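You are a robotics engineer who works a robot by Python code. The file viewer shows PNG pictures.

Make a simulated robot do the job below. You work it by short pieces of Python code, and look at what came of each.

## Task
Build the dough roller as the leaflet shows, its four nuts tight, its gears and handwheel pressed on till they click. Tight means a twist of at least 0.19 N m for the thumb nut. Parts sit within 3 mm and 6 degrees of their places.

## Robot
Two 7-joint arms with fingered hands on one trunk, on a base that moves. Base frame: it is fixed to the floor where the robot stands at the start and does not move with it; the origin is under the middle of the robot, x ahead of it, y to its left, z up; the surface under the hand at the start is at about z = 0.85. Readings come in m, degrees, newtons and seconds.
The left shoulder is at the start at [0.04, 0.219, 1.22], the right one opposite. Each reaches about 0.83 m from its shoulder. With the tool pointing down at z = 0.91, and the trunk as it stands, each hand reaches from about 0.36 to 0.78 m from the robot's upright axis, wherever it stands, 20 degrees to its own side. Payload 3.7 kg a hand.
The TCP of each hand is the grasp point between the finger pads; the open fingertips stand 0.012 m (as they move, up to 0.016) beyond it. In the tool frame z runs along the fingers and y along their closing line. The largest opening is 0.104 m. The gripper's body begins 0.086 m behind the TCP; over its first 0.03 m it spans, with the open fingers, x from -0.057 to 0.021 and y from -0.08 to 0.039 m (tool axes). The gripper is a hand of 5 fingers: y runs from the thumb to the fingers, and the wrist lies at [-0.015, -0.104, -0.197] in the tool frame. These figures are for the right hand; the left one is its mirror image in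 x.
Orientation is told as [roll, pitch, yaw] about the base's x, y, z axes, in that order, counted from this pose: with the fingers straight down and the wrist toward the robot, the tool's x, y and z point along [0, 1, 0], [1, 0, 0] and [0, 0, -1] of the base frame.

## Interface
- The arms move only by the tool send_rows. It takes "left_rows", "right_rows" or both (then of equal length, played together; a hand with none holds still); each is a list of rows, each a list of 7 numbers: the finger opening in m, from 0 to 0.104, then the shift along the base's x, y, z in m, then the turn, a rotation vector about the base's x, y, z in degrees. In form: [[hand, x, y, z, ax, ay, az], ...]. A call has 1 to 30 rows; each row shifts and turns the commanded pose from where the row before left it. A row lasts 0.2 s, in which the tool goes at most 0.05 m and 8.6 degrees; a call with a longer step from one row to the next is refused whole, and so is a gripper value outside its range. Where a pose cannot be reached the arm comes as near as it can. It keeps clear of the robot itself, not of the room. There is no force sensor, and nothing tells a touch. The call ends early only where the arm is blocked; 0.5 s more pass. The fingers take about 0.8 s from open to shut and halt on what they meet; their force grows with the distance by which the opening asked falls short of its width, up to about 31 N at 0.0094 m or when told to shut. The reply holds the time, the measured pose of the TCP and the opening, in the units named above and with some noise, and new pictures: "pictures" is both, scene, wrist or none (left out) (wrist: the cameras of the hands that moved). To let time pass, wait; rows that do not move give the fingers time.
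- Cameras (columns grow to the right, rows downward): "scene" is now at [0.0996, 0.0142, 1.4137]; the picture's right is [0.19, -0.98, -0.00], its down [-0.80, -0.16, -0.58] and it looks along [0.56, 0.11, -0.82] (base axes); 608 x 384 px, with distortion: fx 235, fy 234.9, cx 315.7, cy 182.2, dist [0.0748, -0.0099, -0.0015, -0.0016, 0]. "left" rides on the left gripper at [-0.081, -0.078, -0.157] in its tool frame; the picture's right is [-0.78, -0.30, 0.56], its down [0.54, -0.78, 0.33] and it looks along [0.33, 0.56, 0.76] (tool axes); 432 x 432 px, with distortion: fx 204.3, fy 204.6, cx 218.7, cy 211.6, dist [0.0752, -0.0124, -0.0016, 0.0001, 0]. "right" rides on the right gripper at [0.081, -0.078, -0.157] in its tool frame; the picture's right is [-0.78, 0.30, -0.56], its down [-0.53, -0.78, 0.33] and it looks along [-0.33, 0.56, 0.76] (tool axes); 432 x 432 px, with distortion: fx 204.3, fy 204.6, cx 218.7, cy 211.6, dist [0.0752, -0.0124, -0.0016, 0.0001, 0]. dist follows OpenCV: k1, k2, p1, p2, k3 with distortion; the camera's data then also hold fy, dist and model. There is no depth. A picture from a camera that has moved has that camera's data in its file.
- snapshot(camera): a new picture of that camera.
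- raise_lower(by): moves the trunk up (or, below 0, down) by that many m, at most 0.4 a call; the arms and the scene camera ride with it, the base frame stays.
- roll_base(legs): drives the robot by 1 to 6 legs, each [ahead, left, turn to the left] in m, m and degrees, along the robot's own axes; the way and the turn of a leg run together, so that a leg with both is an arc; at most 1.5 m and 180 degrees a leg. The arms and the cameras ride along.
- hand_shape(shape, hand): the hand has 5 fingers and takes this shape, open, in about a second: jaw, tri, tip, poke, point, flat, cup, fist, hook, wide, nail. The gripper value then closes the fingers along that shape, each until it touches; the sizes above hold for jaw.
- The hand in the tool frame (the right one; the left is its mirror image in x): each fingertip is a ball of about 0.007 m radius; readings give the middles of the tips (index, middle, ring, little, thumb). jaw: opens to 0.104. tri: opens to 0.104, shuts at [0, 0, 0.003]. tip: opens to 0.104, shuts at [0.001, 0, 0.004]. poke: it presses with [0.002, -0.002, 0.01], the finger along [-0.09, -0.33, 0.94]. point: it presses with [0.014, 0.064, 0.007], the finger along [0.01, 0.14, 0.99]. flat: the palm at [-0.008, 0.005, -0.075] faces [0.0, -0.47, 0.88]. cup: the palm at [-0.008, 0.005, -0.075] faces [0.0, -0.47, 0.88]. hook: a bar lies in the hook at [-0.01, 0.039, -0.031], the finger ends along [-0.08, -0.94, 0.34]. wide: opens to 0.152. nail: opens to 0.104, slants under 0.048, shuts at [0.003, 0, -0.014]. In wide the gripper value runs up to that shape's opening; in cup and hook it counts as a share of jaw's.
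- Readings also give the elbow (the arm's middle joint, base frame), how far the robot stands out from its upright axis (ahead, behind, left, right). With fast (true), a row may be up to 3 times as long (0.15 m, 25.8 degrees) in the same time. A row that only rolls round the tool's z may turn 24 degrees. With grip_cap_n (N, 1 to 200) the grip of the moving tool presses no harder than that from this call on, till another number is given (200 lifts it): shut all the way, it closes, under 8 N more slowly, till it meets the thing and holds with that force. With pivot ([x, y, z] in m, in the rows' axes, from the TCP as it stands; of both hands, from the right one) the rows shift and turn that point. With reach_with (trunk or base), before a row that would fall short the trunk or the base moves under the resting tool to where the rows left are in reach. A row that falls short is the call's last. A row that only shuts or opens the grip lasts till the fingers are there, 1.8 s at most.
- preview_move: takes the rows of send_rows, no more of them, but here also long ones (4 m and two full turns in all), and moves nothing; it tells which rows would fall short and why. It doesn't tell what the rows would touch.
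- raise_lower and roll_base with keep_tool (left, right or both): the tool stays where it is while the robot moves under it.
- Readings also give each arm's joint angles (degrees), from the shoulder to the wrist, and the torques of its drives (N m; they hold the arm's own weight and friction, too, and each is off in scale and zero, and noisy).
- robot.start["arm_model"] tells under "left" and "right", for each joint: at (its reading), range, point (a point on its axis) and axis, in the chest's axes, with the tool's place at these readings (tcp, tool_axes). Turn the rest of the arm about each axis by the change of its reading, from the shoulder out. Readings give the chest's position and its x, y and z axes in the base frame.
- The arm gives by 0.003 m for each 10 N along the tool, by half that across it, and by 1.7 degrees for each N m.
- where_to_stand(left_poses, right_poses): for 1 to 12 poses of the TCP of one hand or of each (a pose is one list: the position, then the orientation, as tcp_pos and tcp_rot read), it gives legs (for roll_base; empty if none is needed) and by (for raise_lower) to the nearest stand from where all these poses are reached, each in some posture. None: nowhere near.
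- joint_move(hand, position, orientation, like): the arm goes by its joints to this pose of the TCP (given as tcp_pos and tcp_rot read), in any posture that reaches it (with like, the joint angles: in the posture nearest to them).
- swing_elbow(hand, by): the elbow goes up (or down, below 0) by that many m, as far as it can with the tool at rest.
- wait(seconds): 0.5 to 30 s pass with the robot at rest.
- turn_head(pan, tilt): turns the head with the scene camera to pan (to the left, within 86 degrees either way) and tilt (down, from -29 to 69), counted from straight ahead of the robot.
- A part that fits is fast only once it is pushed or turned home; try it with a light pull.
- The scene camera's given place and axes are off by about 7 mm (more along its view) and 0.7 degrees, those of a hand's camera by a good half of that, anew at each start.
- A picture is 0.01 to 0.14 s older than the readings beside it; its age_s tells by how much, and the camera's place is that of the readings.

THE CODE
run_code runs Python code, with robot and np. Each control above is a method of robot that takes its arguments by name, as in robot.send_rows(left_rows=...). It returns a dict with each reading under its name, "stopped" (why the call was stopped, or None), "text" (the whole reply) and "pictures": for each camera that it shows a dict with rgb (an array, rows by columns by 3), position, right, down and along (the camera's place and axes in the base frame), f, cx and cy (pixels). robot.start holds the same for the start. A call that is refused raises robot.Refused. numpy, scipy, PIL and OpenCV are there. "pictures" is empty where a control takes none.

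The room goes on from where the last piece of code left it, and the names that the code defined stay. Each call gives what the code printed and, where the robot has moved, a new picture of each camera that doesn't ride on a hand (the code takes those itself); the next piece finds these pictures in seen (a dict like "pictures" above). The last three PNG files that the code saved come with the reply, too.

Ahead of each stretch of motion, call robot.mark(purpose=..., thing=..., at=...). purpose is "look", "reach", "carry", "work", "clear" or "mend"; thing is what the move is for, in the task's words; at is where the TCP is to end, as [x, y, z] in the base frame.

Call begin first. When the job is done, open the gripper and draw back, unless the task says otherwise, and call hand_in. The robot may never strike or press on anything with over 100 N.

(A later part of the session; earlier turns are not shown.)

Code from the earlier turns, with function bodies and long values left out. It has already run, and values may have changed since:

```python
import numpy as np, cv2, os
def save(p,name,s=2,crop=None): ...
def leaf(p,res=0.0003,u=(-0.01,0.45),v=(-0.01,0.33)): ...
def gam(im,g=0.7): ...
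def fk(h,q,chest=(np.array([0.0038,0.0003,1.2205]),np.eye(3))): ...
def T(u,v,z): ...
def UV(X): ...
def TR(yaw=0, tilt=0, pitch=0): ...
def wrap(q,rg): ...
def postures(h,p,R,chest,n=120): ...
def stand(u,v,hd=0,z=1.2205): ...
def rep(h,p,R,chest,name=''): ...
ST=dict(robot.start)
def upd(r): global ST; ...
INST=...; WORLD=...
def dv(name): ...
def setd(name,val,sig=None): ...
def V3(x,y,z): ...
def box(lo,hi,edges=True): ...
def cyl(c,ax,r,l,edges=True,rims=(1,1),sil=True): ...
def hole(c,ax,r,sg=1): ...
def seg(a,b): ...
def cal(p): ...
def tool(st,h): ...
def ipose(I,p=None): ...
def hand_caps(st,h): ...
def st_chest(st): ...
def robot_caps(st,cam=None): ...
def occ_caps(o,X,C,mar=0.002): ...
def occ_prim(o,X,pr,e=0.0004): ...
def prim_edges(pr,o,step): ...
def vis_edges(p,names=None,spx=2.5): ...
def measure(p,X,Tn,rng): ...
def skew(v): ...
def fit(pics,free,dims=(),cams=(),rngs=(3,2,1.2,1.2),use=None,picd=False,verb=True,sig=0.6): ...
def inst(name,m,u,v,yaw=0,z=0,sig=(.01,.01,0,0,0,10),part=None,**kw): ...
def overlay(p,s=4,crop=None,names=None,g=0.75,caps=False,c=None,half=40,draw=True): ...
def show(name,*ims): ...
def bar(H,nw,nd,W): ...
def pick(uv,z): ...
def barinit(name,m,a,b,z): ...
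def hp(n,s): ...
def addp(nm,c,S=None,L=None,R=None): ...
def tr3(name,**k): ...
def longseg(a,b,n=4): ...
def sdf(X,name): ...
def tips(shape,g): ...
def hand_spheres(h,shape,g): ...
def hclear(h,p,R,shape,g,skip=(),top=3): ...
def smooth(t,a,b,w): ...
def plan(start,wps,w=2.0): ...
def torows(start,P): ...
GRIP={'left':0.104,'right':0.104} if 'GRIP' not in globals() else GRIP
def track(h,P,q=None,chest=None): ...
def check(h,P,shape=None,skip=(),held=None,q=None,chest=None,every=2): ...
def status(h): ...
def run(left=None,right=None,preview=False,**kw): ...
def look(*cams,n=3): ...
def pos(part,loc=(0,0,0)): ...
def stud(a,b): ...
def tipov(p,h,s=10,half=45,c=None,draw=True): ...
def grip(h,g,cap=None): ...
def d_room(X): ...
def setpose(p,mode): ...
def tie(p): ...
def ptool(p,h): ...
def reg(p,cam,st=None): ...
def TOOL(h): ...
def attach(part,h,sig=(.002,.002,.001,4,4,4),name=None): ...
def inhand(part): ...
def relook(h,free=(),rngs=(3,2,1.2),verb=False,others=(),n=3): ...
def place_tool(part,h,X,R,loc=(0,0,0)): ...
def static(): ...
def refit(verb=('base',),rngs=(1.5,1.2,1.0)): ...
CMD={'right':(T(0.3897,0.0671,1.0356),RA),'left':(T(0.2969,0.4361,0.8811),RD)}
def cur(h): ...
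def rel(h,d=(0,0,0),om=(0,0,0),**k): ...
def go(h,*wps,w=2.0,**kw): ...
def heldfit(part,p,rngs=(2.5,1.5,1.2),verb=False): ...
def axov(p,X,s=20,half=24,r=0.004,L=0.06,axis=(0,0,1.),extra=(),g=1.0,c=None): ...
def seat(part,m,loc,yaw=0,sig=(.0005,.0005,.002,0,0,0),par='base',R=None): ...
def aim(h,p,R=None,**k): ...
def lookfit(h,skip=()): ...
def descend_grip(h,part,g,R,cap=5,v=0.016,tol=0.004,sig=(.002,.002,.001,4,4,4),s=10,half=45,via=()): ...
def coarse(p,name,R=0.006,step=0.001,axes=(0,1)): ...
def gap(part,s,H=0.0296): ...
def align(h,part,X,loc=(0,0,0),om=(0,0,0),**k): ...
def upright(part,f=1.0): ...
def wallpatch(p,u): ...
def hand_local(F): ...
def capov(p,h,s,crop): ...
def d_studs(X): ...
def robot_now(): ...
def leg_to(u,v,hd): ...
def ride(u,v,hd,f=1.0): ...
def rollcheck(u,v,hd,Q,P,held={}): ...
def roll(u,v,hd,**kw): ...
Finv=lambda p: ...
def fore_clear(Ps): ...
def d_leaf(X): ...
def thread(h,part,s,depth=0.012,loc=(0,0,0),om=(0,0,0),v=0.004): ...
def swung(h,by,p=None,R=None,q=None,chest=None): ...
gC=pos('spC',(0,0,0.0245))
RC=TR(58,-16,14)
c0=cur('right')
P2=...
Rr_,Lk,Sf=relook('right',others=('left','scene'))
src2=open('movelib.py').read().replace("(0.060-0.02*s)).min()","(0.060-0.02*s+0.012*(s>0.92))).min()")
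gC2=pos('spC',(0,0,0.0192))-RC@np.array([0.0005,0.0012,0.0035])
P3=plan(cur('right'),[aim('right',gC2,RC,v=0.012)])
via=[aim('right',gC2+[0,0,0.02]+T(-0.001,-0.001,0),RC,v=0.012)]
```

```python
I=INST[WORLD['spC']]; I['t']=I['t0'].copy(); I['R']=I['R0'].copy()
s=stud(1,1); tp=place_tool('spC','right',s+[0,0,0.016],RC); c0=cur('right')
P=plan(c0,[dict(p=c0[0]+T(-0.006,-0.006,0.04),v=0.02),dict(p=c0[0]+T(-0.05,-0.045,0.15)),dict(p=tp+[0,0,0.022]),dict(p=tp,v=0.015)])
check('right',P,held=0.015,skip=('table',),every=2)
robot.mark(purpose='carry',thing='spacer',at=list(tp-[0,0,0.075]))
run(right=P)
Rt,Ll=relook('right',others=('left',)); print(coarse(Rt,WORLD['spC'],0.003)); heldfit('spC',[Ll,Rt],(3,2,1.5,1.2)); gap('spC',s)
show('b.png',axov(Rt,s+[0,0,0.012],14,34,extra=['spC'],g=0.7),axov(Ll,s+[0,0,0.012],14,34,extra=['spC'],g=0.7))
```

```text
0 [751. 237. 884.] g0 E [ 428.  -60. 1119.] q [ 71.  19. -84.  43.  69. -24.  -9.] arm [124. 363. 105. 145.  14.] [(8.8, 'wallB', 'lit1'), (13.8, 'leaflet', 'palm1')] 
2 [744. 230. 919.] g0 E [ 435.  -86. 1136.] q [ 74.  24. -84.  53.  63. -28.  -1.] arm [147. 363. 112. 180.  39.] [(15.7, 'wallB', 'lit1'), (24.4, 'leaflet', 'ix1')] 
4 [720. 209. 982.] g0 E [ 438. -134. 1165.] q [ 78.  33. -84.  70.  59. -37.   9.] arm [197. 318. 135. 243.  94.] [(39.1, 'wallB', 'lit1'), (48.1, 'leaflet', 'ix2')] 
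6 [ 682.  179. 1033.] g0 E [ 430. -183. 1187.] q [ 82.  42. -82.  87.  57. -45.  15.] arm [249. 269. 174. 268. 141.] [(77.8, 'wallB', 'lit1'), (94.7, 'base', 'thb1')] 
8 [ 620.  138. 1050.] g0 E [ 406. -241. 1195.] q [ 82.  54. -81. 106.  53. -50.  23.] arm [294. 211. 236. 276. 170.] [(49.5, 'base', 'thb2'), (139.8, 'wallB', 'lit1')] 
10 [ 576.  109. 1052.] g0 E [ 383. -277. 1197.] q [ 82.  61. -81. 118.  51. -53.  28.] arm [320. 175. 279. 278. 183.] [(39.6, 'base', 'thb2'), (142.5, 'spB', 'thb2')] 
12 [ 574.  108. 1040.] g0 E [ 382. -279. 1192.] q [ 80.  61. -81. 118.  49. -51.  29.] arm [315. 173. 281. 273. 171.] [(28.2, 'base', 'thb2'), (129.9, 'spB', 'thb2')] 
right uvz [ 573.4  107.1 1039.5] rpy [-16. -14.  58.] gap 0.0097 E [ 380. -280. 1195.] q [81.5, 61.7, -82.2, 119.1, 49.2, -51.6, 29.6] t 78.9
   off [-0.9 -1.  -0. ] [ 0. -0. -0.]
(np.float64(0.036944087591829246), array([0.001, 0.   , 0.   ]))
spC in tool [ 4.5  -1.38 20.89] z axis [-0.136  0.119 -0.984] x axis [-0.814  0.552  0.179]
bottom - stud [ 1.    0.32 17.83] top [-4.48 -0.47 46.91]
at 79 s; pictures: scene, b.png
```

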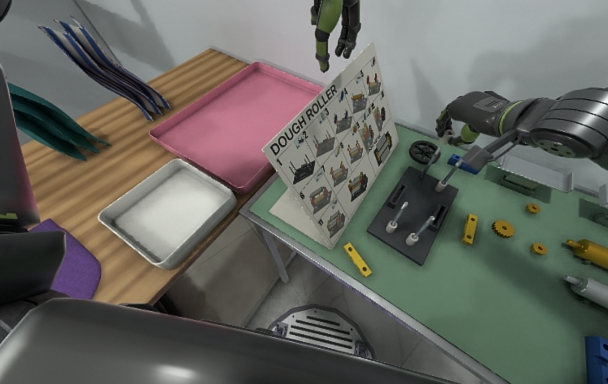

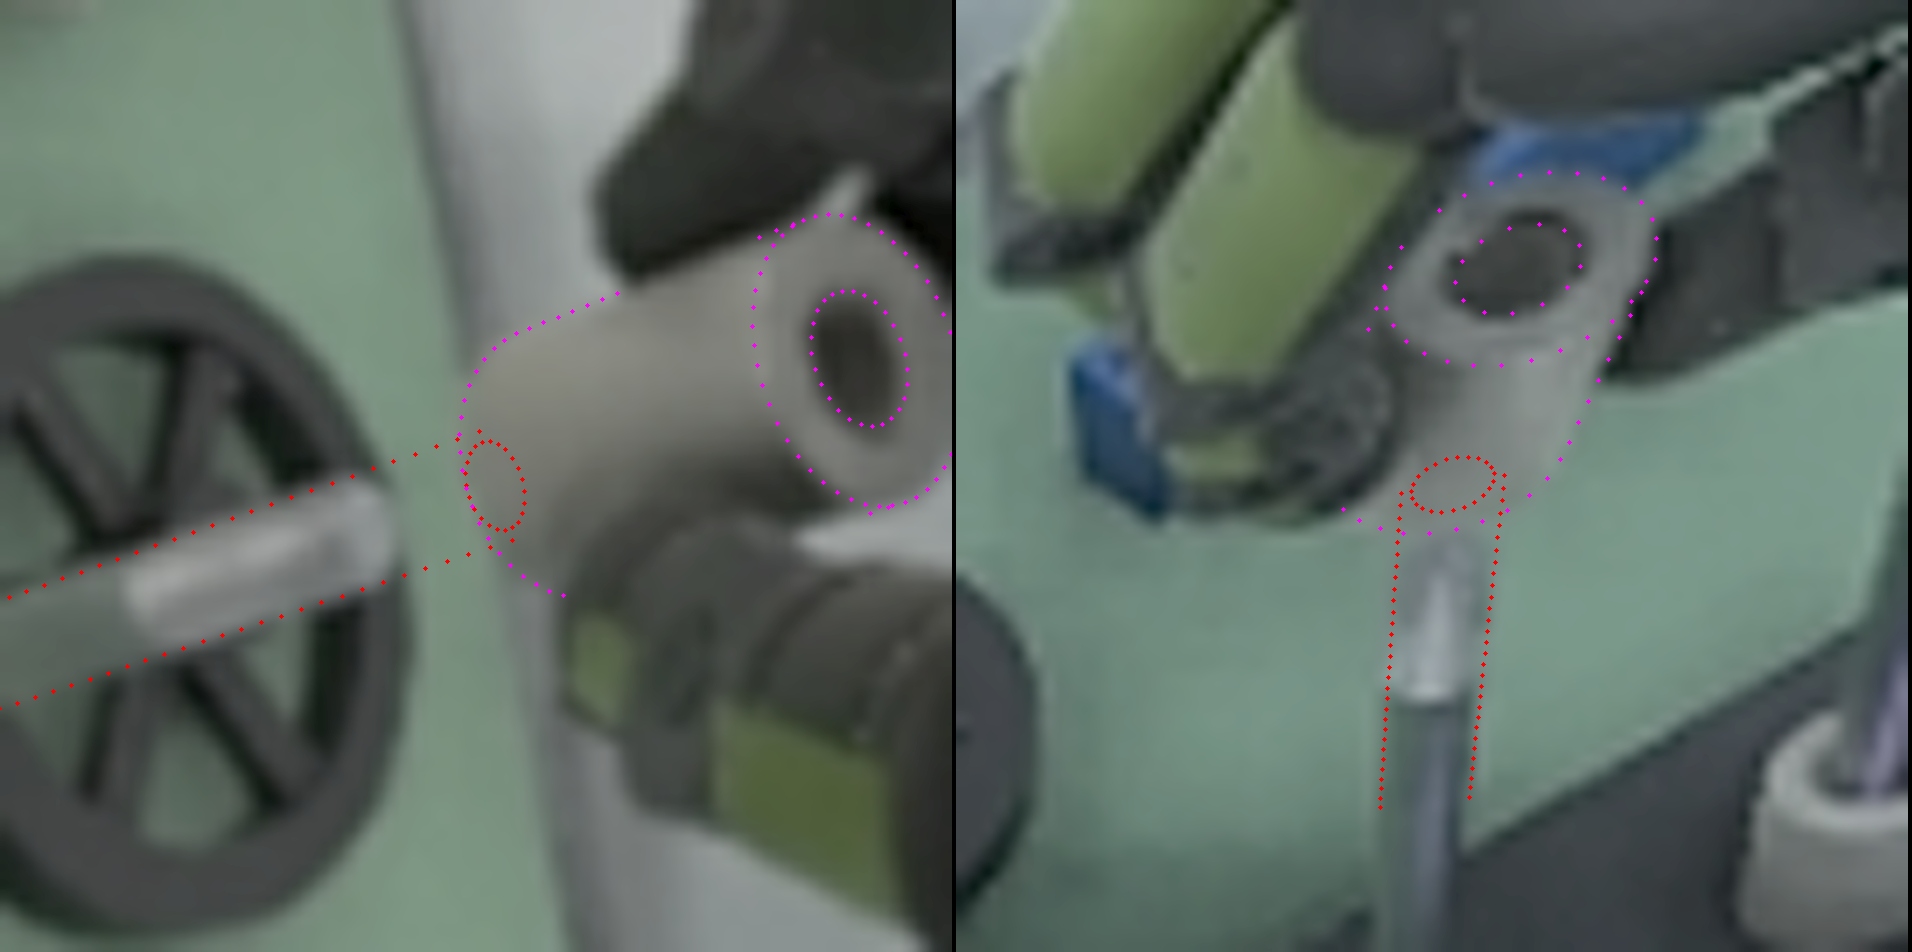

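```python
go('right',align('right','spC',s+[0,0,0.005],om=upright('spC',1.0),v=0.008,a=4))
Ru,Lm=relook('right',others=('left',)); heldfit('spC',[Lm,Ru],(3,2,1.5,1.2)); gap('spC',s)
show('b.png',axov(Ru,s+[0,0,0.008],14,34,extra=['spC'],g=0.7),axov(Lm,s+[0,0,0.008],14,34,extra=['spC'],g=0.7))
a,B=TOOL('right')
for d in (0.04,0.045,0.05,0.055): print(d,hclear('right',np.r_[a[:2],s[2]-d],B,'tri',0.012,skip=('spC',),top=1),[ (n,round(float(x)*1e3,1)) for n,x in zip(*(lambda P,r,N:(N,sdf(P@B.T+np.r_[a[:2],s[2]-d],'base')-r))(*hand_spheres('right','tri',0.012))) if x<0.005 and n not in('mid2','ix2','thb2')])
```

```text
right uvz [ 577.1  107.8 1026.3] rpy [-7.9 -6.9 56.4] gap 0.01 E [ 390. -268. 1197.] q [83.3, 58.8, -82.5, 111.1, 64.7, -53.6, 21.9] t 80.3
   off [-0.2 -0.5 -0.7] [-0.1 -0.1 -0.1]
spC in tool [ 4.54 -2.11 20.92] z axis [-0.166  0.165 -0.972] x axis [-0.805  0.547  0.23 ]
bottom - stud [ 0.06 -0.23  4.35] top [ 1.51  0.41 33.91]
0.04 [(3.3, 'base', 'ix2')] []
0.045 [(3.3, 'base', 'ix2')] []
0.05 [(3.3, 'base', 'ix2')] []
0.055 [(3.3, 'base', 'ix2')] []
at 80 s; pictures: scene, b.png
```

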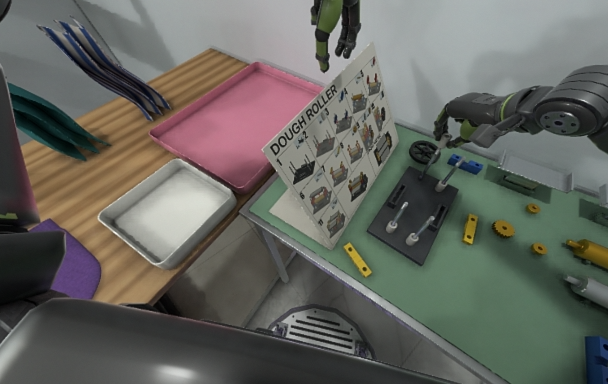

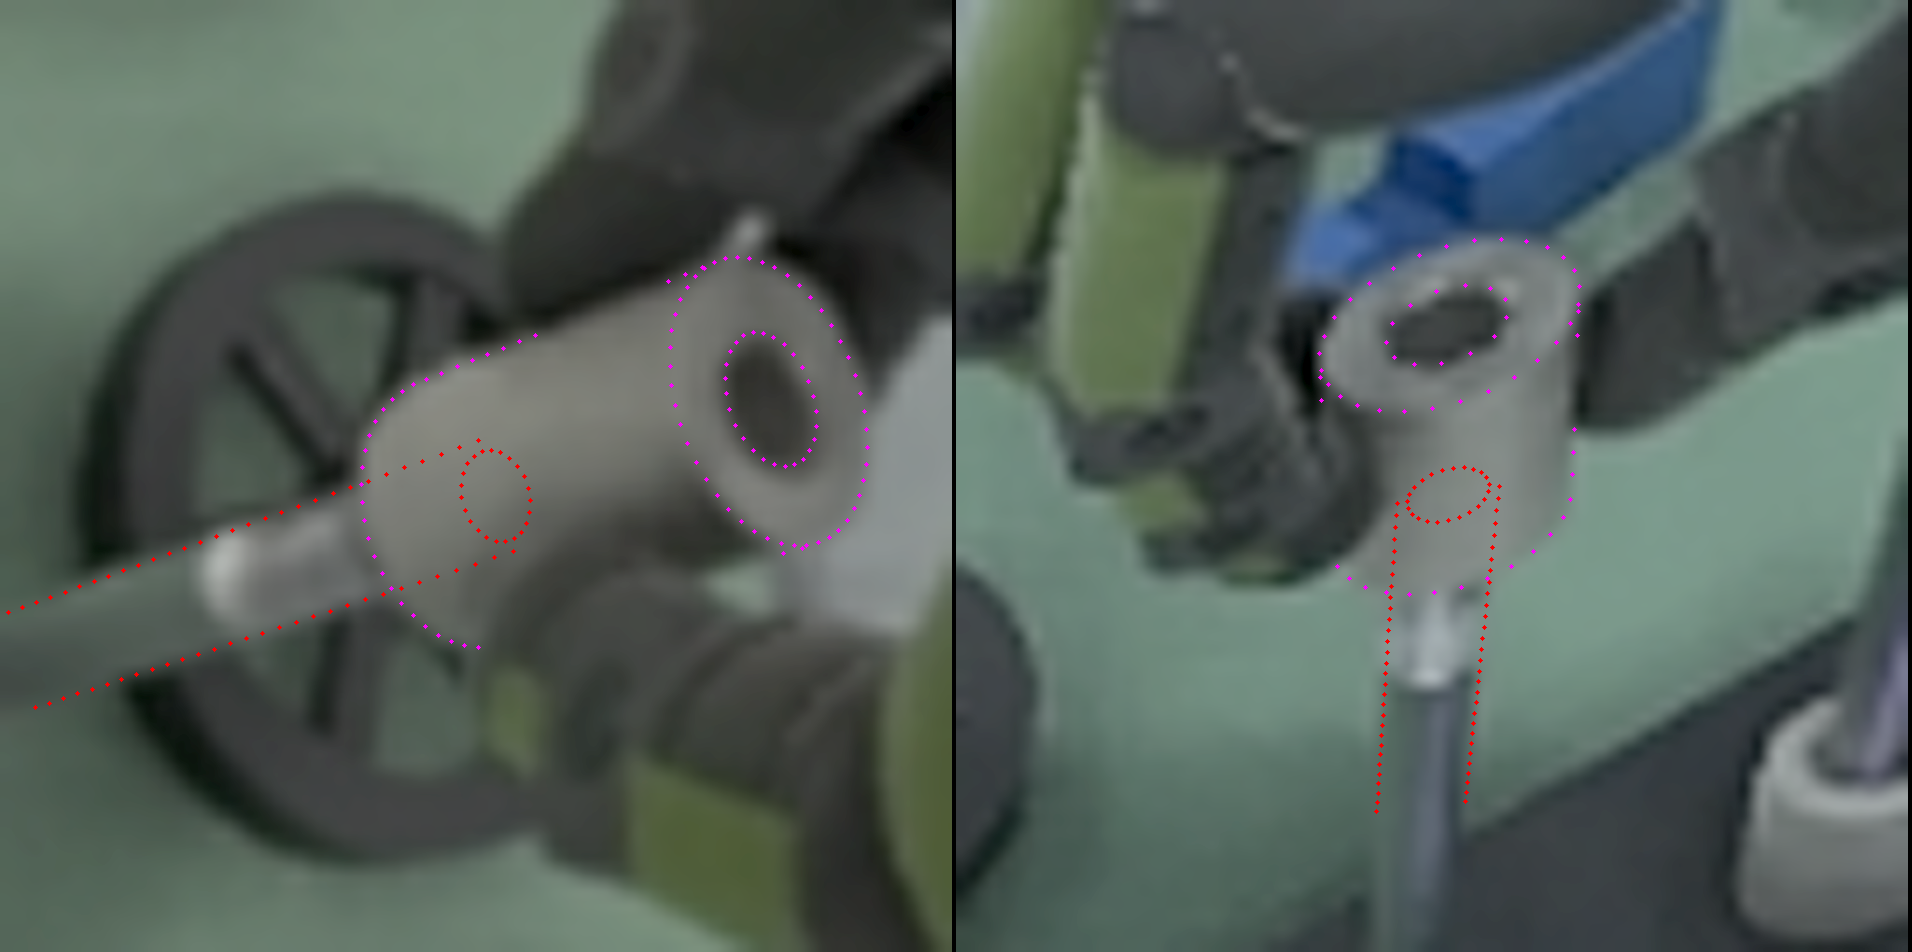

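```python
Rv,ok=thread('right','spC',s,om=upright('spC',0.6)); gap('spC',s); im1=axov(Rv,s,14,34,extra=['spC'],g=0.7)
if ok:
    a,B=TOOL('right'); e=pos('spC')-s; go('right',rel('right',np.r_[-UV(e)[:2]*0.6,(s[2]-0.050)-a[2]],v=0.014))
    robot.mark(purpose='clear',thing='spacer',at=list(CMD['right'][0]+[0,0,0.085]))
    grip('right',0.040); seat('spC','spacer',(dv('sl')/2,dv('sw')/2,dv('bH')))
    Rw=relook('right'); show('b.png',im1,overlay(Rw,5,(110,160,290,330)))
else: show('b.png',im1)
```

```text
right uvz [ 575.5  107.  1010.1] rpy [-8.9 -8.6 56.5] gap 0.0111 E [ 383. -271. 1192.] q [80.3, 59.7, -83.0, 112.6, 59.3, -50.5, 24.4] t 81.7
   off [-1.1 -1.3 -0.6] [ 0.  -0.1 -0.2]
spC in tool [ 4.99 -2.22 20.31] z axis [-0.165  0.16  -0.973] x axis [-0.806  0.547  0.227]
slip [ 0.5 -0.1 -0.6] now [ -1.3  -0.7 -12.1]
bottom - stud [ -1.3   -0.72 -12.12] top [-0.84 -0.64 17.48]
right uvz [576.3 106.4 952. ] rpy [-8.9 -8.6 56.5] gap 0.01 E [ 383. -271. 1165.] q [72.8, 58.7, -84.5, 110.7, 50.6, -44.8, 27.5] t 83.4
   off [-1.1 -2.3  0.2] [ 0.  -0.1 -0.2]
right uvz [576.  106.3 952.2] rpy [-8.9 -8.6 56.5] gap 0.0391 E [ 383. -271. 1165.] q [72.8, 58.7, -84.5, 110.7, 50.6, -44.8, 27.5] t 84.7
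   tips [[0.009, 0.0269, 0.004], [-0.0087, 0.0274, 0.0041], [-0.0244, -0.0066, -0.0556], [-0.0361, -0.0085, -0.0616], [-0.0013, -0.0277, 0.0035]]
at 85 s; pictures: scene, b.png
```

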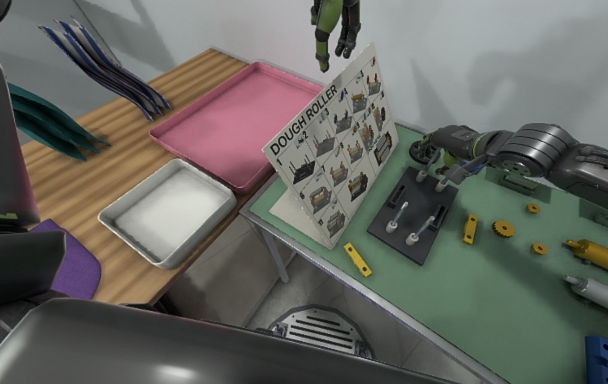

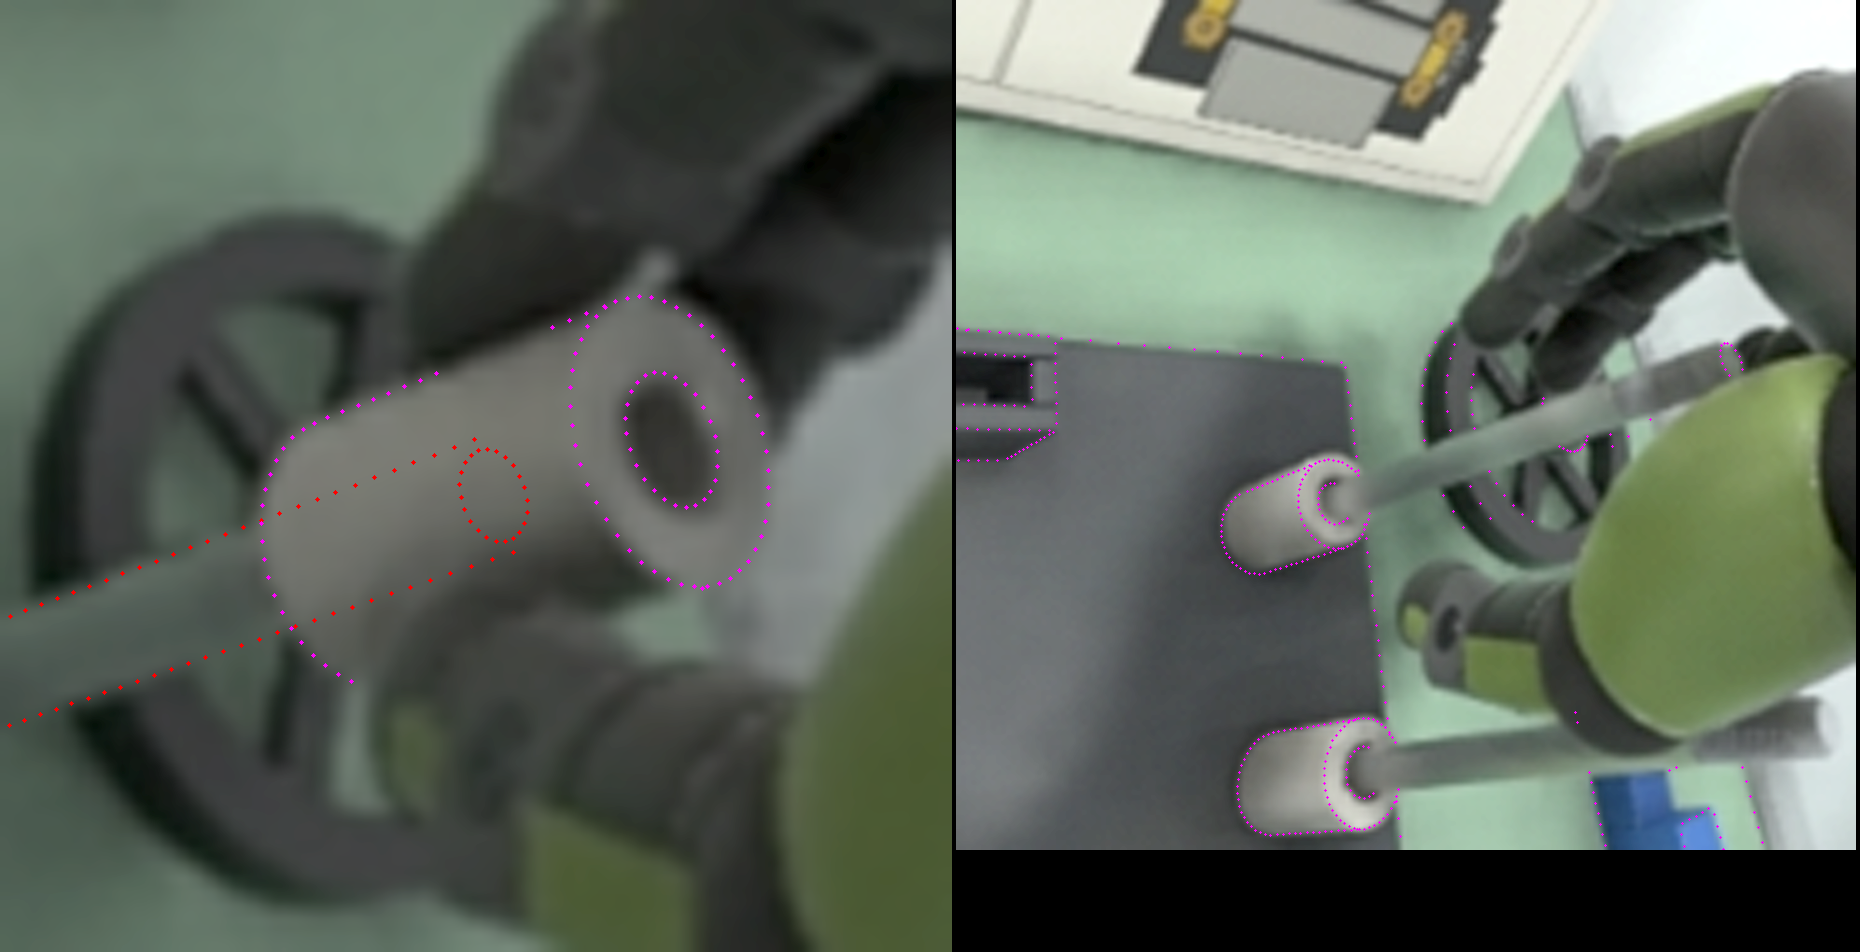

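```python
def part_yaw(part):
    R=ipose(INST[WORLD[part]])[1]; x=UV(R[:,0]); return np.degrees(np.arctan2(x[1],x[0]))
def bar_grasp(part,yaw_near,xb,z,h='right'):
    """tool turn across the bar, and the TCP xb along the tool's x from its middle"""
    y=part_yaw(part)-90; y=(y-yaw_near+90)%180-90+yaw_near; R=TR(y); return pos(part,(0,0,z))+R[:,0]*xb,R,y
g2,R2,y2=bar_grasp('blue2',0,0.009,0.0160); print(y2,hclear('right',g2,R2,'jaw',0.040,skip=('blue2',),top=4))
c0=cur('right'); P=plan(c0,[dict(p=c0[0]+[0,0,0.075],v=0.03),dict(p=T(0.62,0.07,1.055),R=TR(35,-3,4))])
check('right',P,every=1)
robot.mark(purpose='reach',thing='blue block',at=list(g2))
run(right=P); upd(robot.hand_shape(shape='jaw',hand='right')); GRIP['right']=0.104
P=plan(cur('right'),[dict(p=g2+T(-0.005,0.005,0.13),R=TR(8),g=0.040),dict(p=g2+[0,0,0.045],R=R2,v=0.03)])
check('right',P+plan(P[-1],[dict(p=g2)]),skip=('table',),every=1); print([r[0] for r in torows(cur('right'),P)])
```

```text
-0.022696654611749523 [(5.0, 'table', 'mid2'), (11.5, 'tray1', 'lit1'), (30.0, 'base', 'cam'), (36.5, 'wallB', 'ring1')]
0 [577. 109. 958.] g40 E [ 387. -266. 1167.] q [ 74.  58. -85. 109.  53. -45.  26.] arm [279. 186. 251. 236. 113.] [(11.1, 'base', 'ring1'), (48.7, 'spC', 'thb2')] 
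1 [577. 109. 978.] g40 E [ 387. -267. 1175.] q [ 76.  59. -84. 110.  55. -47.  25.] arm [289. 185. 251. 256. 130.] [(16.5, 'base', 'thb2'), (67.5, 'spB', 'thb2')] 
2 [ 578.  108. 1005.] g40 E [ 388. -268. 1186.] q [ 79.  59. -83. 111.  59. -50.  23.] arm [303. 184. 251. 267. 154.] [(16.6, 'base', 'thb2'), (94.1, 'spB', 'thb2')] 
3 [ 583.  104. 1026.] g40 E [ 389. -268. 1194.] q [ 82.  59. -81. 111.  62. -53.  24.] arm [315. 184. 248. 275. 173.] [(21.1, 'base', 'thb2'), (114.0, 'spB', 'thb2')] 
4 [ 594.   94. 1038.] g40 E [ 390. -267. 1199.] q [ 83.  59. -81. 109.  63. -57.  28.] arm [325. 185. 239. 280. 184.] [(26.3, 'base', 'thb2'), (125.6, 'spB', 'thb2')] 
5 [ 607.   81. 1047.] g40 E [ 392. -264. 1203.] q [ 85.  58. -80. 106.  64. -61.  32.] arm [333. 188. 228. 285. 193.] [(35.3, 'base', 'thb2'), (134.7, 'wallB', 'mid1')] 
6 [ 617.   73. 1053.] g40 E [ 394. -262. 1207.] q [ 86.  58. -80. 104.  64. -63.  35.] arm [339. 190. 220. 288. 200.] [(44.0, 'base', 'thb2'), (122.7, 'wallB', 'mid1')] 
7 [ 620.   70. 1055.] g40 E [ 394. -261. 1208.] q [ 86.  58. -80. 104.  64. -64.  35.] arm [341. 191. 217. 289. 202.] [(47.2, 'base', 'thb2'), (118.7, 'wallB', 'mid1')] 
right uvz [ 618.3   69.  1055.3] rpy [-3.  -4.1 34.8] gap 0.0392 E [ 393. -265. 1206.] q [84.7, 58.1, -78.2, 104.7, 63.5, -65.0, 36.1] t 86.6
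   off [-1.7 -1.   0.3] [ 0.1 -0.1 -0.2]
0 [ 624.   68. 1052.] g100 E [ 395. -259. 1206.] q [ 84.  57. -79. 103.  63. -65.  36.] arm [339. 193. 214. 287. 199.] [(41.3, 'base', 'thb2'), (85.4, 'wallB', 'lit2')] 
1 [ 637.   62. 1042.] g88 E [ 397. -255. 1203.] q [ 84.  56. -79. 100.  61. -65.  40.] arm [333. 197. 203. 285. 189.] [(36.9, 'base', 'thb2'), (77.7, 'wallB', 'lit2')] 
2 [ 656.   53. 1029.] g72 E [ 402. -247. 1199.] q [ 83.  54. -80.  96.  59. -66.  45.] arm [326. 205. 187. 280. 176.] [(42.9, 'base', 'thb2'), (65.5, 'wallB', 'lit1')] 
3 [ 674.   44. 1015.] g55 E [ 407. -237. 1195.] q [ 82.  52. -80.  91.  57. -67.  50.] arm [317. 215. 170. 276. 163.] [(50.5, 'wallB', 'ring1'), (61.0, 'base', 'thb2')] 
4 [688.  38. 997.] g44 E [ 411. -228. 1189.] q [ 81.  51. -81.  87.  54. -68.  54.] arm [307. 224. 157. 270. 147.] [(40.7, 'wallB', 'ring1'), (74.0, 'tray1', 'ring2')] 
5 [693.  34. 972.] g40 E [ 412. -223. 1179.] q [ 78.  49. -82.  85.  52. -67.  58.] arm [292. 229. 152. 260. 123.] [(37.4, 'wallB', 'ring1'), (51.9, 'tray1', 'ring2')] 
6 [695.  33. 944.] g40 E [ 412. -218. 1168.] q [ 76.  48. -83.  83.  49. -65.  62.] arm [275. 234. 152. 240.  96.] [(29.8, 'tray1', 'lit2'), (36.9, 'wallB', 'ring1')] 
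7 [696.  31. 924.] g40 E [ 412. -214. 1160.] q [ 74.  47. -83.  82.  47. -64.  65.] arm [263. 238. 151. 220.  76.] [(17.9, 'tray1', 'lit2'), (33.6, 'blue2', 'mid2')] 
8 [696.  31. 918.] g40 E [ 413. -212. 1157.] q [ 73.  47. -84.  81.  46. -64.  66.] arm [259. 240. 151. 213.  70.] [(16.5, 'tray1', 'lit2'), (27.9, 'blue2', 'mid2')] 
9 [696.  31. 912.] g40 E [ 412. -211. 1154.] q [ 73.  47. -84.  81.  46. -63.  66.] arm [255. 241. 151. 207.  64.] [(15.9, 'tray1', 'lit2'), (22.9, 'blue2', 'mid2')] 
10 [696.  31. 895.] g40 E [ 412. -209. 1148.] q [ 71.  46. -84.  80.  44. -61.  67.] arm [247. 243. 151. 191.  49.] [(12.6, 'blue2', 'ix2'), (14.9, 'tray1', 'lit2')] 
11 [696.  31. 879.] g40 E [ 411. -206. 1141.] q [ 70.  45. -85.  78.  43. -60.  68.] arm [239. 246. 151. 174.  35.] [(11.2, 'blue2', 'ix2'), (11.9, 'tray1', 'lit1')] 
12 [696.  31. 873.] g40 E [ 411. -204. 1138.] q [ 69.  45. -85.  77.  43. -59.  68.] arm [236. 248. 151. 168.  29.] [(11.2, 'blue2', 'mid2'), (11.5, 'tray1', 'lit1')] 
[0.104, 0.08838, 0.07188, 0.0554, 0.04, 0.04, 0.04, 0.04, 0.04]
at 88 s; pictures: scene
```

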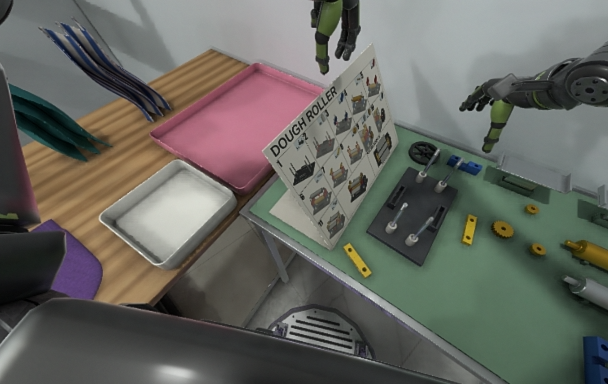

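```python
import os
import inspect
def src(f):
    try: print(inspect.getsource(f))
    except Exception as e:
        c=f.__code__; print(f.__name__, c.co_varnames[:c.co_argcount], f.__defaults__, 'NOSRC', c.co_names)
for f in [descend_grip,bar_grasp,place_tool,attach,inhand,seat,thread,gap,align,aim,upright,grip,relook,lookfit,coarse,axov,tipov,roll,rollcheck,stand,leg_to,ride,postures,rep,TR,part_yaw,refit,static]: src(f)
```

```text
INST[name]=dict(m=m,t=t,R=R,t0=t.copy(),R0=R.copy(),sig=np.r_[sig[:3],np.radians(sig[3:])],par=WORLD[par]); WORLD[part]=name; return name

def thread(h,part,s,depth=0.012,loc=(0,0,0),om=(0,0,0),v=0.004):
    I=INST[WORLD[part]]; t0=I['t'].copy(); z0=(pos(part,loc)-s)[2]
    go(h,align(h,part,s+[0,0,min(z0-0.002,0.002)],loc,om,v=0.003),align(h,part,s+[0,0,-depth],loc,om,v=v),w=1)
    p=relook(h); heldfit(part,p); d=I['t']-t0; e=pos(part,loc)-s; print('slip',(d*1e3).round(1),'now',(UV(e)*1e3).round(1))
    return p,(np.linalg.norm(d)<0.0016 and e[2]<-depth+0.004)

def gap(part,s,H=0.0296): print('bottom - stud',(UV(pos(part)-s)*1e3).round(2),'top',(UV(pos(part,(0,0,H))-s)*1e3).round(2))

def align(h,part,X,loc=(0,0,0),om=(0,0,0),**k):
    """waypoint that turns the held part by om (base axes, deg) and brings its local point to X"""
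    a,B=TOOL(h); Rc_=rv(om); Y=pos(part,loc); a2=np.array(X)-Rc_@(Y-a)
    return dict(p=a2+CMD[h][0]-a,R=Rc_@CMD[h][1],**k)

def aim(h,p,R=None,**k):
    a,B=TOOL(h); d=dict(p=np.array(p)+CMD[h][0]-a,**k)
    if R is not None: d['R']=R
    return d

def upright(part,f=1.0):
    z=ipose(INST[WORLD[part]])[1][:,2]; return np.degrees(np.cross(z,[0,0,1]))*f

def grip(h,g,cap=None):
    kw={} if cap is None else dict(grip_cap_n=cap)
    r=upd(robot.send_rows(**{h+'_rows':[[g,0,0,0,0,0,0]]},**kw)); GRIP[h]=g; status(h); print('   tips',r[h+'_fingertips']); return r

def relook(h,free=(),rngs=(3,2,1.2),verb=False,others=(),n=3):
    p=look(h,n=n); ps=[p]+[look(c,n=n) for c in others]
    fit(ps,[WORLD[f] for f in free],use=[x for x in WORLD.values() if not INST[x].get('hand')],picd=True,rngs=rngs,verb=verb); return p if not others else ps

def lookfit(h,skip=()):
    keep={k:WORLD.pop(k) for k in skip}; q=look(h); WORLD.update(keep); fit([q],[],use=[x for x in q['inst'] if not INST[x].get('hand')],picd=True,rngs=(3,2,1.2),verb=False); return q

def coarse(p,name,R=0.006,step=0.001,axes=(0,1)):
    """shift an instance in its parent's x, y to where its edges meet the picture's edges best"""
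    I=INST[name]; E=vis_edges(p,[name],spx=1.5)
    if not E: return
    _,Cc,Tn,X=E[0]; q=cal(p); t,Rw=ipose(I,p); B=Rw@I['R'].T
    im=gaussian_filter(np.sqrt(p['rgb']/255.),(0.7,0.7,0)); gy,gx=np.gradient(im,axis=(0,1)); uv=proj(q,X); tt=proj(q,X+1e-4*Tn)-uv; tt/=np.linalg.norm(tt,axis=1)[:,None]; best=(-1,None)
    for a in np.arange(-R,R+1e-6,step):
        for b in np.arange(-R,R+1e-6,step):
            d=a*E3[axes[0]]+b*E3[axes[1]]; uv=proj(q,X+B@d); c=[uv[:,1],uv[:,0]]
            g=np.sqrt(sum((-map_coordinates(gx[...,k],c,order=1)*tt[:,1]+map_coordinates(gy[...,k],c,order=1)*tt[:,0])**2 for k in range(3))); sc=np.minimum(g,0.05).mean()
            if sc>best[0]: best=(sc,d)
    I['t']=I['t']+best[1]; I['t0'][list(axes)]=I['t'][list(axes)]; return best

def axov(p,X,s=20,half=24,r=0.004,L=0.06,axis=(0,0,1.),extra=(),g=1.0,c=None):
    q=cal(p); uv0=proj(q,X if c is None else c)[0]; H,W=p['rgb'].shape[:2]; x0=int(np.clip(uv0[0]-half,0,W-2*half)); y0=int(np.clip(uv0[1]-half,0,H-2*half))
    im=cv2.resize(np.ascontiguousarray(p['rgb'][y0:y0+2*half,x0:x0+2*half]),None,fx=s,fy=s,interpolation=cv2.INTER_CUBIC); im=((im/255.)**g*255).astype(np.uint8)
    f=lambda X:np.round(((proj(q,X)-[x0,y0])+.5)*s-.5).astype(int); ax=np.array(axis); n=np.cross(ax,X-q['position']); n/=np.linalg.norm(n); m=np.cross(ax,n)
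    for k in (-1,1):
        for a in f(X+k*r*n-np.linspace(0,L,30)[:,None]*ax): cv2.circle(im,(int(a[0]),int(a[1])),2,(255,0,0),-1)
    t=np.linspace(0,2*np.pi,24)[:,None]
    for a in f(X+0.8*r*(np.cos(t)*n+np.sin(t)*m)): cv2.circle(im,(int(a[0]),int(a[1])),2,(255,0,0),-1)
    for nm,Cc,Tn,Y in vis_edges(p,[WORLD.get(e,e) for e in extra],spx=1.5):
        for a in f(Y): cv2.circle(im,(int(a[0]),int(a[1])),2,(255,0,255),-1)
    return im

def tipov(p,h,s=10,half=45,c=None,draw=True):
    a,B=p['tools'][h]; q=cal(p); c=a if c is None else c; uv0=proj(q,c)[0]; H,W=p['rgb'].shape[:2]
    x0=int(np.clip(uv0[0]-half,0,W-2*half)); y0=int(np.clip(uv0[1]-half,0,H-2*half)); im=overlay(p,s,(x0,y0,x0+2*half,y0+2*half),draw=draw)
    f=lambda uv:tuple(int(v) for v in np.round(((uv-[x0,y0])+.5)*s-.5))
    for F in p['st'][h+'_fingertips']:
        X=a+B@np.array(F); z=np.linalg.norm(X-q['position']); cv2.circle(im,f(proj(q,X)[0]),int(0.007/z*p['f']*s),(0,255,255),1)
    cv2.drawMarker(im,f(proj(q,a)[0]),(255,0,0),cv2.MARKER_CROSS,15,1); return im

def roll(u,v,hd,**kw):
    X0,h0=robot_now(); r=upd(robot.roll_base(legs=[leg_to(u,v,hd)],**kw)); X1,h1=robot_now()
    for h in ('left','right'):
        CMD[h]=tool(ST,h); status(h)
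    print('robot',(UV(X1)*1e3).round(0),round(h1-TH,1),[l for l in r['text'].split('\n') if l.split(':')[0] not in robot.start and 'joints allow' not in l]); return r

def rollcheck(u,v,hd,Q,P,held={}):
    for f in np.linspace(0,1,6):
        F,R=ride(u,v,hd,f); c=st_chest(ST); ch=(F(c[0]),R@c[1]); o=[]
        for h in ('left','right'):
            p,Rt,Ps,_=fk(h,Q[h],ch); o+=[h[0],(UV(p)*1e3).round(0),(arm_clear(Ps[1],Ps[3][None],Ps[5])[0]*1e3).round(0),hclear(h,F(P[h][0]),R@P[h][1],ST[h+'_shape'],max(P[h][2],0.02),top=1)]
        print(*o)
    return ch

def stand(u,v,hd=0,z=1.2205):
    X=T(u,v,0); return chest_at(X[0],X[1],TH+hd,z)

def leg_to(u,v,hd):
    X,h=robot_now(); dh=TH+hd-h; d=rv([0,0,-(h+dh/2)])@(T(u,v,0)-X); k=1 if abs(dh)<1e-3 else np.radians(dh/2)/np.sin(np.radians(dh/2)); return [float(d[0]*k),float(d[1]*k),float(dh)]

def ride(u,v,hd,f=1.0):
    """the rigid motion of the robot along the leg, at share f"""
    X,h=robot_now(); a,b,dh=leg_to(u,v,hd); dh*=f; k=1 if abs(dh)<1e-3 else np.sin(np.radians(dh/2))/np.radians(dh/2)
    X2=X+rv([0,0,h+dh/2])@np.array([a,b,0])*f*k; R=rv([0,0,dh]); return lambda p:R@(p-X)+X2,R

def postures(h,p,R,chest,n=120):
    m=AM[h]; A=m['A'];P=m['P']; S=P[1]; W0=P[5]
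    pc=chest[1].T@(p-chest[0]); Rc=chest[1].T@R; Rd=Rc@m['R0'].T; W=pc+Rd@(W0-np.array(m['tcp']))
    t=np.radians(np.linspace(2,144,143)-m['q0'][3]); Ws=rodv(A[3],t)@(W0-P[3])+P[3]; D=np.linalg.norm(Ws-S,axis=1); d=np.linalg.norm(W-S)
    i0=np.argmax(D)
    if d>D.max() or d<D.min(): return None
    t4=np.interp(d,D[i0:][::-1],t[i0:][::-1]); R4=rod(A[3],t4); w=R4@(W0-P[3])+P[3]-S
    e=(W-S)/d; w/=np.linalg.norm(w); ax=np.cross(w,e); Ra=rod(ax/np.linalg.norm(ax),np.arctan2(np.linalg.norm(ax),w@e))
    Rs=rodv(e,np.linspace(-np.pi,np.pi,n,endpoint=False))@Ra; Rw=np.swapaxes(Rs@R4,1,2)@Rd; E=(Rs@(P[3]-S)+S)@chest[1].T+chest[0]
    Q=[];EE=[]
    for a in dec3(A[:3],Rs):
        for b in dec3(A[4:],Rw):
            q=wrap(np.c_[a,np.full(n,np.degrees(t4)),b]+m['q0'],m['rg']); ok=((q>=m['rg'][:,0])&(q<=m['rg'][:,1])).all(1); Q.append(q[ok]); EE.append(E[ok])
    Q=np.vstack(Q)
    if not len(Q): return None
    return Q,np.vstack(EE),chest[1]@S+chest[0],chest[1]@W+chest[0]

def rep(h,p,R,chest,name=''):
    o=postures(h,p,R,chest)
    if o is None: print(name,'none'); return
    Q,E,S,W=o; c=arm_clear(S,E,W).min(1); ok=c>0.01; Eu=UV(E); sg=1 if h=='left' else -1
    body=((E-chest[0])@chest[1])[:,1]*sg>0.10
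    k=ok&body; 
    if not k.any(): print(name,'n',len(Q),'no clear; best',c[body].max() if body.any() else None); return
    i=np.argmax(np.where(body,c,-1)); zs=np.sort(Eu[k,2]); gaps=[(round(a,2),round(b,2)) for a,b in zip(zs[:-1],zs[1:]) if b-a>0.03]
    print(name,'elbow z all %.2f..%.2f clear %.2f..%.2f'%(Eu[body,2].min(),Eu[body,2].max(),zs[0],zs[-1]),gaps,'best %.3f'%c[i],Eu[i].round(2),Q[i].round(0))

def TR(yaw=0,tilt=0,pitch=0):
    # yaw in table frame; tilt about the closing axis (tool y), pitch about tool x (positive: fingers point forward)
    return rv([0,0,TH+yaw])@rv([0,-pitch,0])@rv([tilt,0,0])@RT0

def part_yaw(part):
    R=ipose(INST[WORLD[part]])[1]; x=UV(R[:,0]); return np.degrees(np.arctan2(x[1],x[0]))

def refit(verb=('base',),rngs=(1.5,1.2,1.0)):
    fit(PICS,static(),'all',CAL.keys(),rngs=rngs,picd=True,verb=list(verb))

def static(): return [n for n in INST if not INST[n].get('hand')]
at 88 s; pictures: none, as the robot has not moved
```

```python
ps,pl,pr=look('scene','left','right')
show('s.png',overlay(ps,3,draw=False))
show('r.png',overlay(pl,2,draw=False),overlay(pr,2,draw=False))
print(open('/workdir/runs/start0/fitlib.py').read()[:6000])
print(os.listdir('pics')[:10],len(os.listdir('pics')))
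```

```text
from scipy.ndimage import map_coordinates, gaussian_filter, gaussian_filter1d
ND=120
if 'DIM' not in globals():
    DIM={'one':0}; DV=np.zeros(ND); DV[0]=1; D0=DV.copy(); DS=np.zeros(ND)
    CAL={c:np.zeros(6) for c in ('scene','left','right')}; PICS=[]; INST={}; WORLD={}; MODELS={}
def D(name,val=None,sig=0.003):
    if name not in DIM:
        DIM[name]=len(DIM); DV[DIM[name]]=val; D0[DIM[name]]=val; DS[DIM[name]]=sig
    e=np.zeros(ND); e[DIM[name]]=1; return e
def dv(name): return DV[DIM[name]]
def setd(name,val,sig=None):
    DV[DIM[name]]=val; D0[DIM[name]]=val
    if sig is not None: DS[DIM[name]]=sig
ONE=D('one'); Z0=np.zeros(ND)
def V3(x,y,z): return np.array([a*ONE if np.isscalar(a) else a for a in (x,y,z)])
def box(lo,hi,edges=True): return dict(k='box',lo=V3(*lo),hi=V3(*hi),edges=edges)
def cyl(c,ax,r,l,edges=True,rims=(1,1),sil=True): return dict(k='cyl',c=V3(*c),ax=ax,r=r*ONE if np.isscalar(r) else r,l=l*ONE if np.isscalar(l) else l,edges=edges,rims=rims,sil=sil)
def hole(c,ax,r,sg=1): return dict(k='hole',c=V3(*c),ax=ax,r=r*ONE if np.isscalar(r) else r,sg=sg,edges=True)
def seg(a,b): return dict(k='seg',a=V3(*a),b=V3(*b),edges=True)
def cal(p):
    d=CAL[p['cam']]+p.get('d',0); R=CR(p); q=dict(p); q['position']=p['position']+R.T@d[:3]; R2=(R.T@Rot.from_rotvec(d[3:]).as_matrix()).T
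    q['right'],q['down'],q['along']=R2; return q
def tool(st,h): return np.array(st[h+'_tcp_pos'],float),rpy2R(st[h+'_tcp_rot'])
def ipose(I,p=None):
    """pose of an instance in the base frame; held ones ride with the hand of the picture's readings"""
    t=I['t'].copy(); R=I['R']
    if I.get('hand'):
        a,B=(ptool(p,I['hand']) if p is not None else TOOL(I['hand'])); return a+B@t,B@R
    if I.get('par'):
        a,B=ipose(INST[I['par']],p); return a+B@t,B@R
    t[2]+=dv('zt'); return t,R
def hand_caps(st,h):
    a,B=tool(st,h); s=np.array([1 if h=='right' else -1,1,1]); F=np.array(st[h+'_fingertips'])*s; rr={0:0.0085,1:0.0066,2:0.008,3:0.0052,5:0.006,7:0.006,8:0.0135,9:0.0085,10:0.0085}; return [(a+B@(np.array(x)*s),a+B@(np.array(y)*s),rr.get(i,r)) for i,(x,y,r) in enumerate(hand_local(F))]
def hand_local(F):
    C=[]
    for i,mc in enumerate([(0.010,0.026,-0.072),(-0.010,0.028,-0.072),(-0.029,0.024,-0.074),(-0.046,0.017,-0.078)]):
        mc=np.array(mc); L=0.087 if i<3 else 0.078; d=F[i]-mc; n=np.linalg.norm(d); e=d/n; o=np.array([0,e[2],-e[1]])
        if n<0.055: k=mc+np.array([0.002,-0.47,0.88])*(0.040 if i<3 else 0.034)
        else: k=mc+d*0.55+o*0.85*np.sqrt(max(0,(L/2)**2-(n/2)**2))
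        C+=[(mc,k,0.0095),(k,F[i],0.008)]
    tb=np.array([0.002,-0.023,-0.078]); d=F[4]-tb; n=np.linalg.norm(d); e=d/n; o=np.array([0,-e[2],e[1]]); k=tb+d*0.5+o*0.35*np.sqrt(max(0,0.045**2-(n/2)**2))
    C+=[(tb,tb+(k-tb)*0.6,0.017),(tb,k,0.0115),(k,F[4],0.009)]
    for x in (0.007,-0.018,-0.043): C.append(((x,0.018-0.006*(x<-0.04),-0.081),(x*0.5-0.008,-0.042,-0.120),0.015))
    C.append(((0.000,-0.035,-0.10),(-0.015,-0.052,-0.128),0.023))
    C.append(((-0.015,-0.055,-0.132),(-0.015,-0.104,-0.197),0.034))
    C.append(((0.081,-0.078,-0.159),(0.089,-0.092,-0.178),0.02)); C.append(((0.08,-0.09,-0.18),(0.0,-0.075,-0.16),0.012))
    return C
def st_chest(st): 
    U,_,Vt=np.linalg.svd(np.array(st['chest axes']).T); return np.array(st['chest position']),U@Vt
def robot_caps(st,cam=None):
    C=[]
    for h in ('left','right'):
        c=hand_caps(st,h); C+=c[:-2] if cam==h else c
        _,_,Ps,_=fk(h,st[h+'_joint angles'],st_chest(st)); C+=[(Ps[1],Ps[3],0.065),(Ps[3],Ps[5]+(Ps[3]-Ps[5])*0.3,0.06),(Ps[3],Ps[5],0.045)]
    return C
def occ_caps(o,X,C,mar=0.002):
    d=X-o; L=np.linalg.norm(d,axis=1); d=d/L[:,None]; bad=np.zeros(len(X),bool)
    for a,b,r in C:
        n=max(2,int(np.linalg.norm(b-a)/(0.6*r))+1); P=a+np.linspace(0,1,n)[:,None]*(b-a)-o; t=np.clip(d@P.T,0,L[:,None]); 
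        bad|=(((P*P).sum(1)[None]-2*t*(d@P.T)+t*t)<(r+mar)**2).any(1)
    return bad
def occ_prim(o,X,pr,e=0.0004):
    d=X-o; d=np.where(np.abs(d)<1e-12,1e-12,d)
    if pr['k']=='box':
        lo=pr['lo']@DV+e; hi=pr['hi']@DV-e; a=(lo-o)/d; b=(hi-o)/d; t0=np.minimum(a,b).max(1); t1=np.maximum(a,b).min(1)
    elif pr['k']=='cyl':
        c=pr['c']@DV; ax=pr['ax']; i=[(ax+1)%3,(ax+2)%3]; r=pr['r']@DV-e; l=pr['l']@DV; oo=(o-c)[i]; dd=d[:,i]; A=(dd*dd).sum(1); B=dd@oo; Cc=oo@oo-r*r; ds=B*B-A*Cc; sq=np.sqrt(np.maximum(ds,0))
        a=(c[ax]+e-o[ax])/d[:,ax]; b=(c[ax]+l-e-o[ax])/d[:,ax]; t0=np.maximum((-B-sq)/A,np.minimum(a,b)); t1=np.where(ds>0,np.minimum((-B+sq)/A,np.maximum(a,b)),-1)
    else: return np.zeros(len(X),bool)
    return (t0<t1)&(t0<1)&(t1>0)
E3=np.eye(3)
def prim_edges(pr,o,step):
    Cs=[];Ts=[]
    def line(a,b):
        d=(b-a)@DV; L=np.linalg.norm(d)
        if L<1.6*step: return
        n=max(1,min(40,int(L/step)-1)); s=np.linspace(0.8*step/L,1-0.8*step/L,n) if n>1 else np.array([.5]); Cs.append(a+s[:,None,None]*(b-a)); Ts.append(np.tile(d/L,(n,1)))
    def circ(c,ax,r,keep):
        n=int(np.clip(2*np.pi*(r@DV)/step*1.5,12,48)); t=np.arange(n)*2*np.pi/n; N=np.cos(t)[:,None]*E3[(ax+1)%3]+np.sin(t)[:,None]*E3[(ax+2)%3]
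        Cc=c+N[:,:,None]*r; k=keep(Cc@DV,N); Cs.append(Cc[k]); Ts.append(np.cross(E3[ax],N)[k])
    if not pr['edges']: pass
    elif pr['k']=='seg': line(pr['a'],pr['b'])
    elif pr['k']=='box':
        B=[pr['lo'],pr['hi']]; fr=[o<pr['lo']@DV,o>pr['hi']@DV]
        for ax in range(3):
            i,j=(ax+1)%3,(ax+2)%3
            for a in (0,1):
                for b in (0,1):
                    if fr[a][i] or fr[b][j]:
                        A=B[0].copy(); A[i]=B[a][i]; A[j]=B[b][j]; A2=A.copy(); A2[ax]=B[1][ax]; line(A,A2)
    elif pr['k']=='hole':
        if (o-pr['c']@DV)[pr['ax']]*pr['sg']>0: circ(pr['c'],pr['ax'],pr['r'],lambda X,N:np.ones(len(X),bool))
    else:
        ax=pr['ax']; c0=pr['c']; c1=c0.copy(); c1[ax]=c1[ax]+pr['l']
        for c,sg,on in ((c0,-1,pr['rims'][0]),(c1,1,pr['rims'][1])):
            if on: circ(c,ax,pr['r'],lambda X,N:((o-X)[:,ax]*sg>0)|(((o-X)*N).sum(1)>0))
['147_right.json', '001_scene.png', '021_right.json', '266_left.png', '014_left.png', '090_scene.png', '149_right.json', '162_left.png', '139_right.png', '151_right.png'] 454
at 88 s; pictures: s.png, r.png
```

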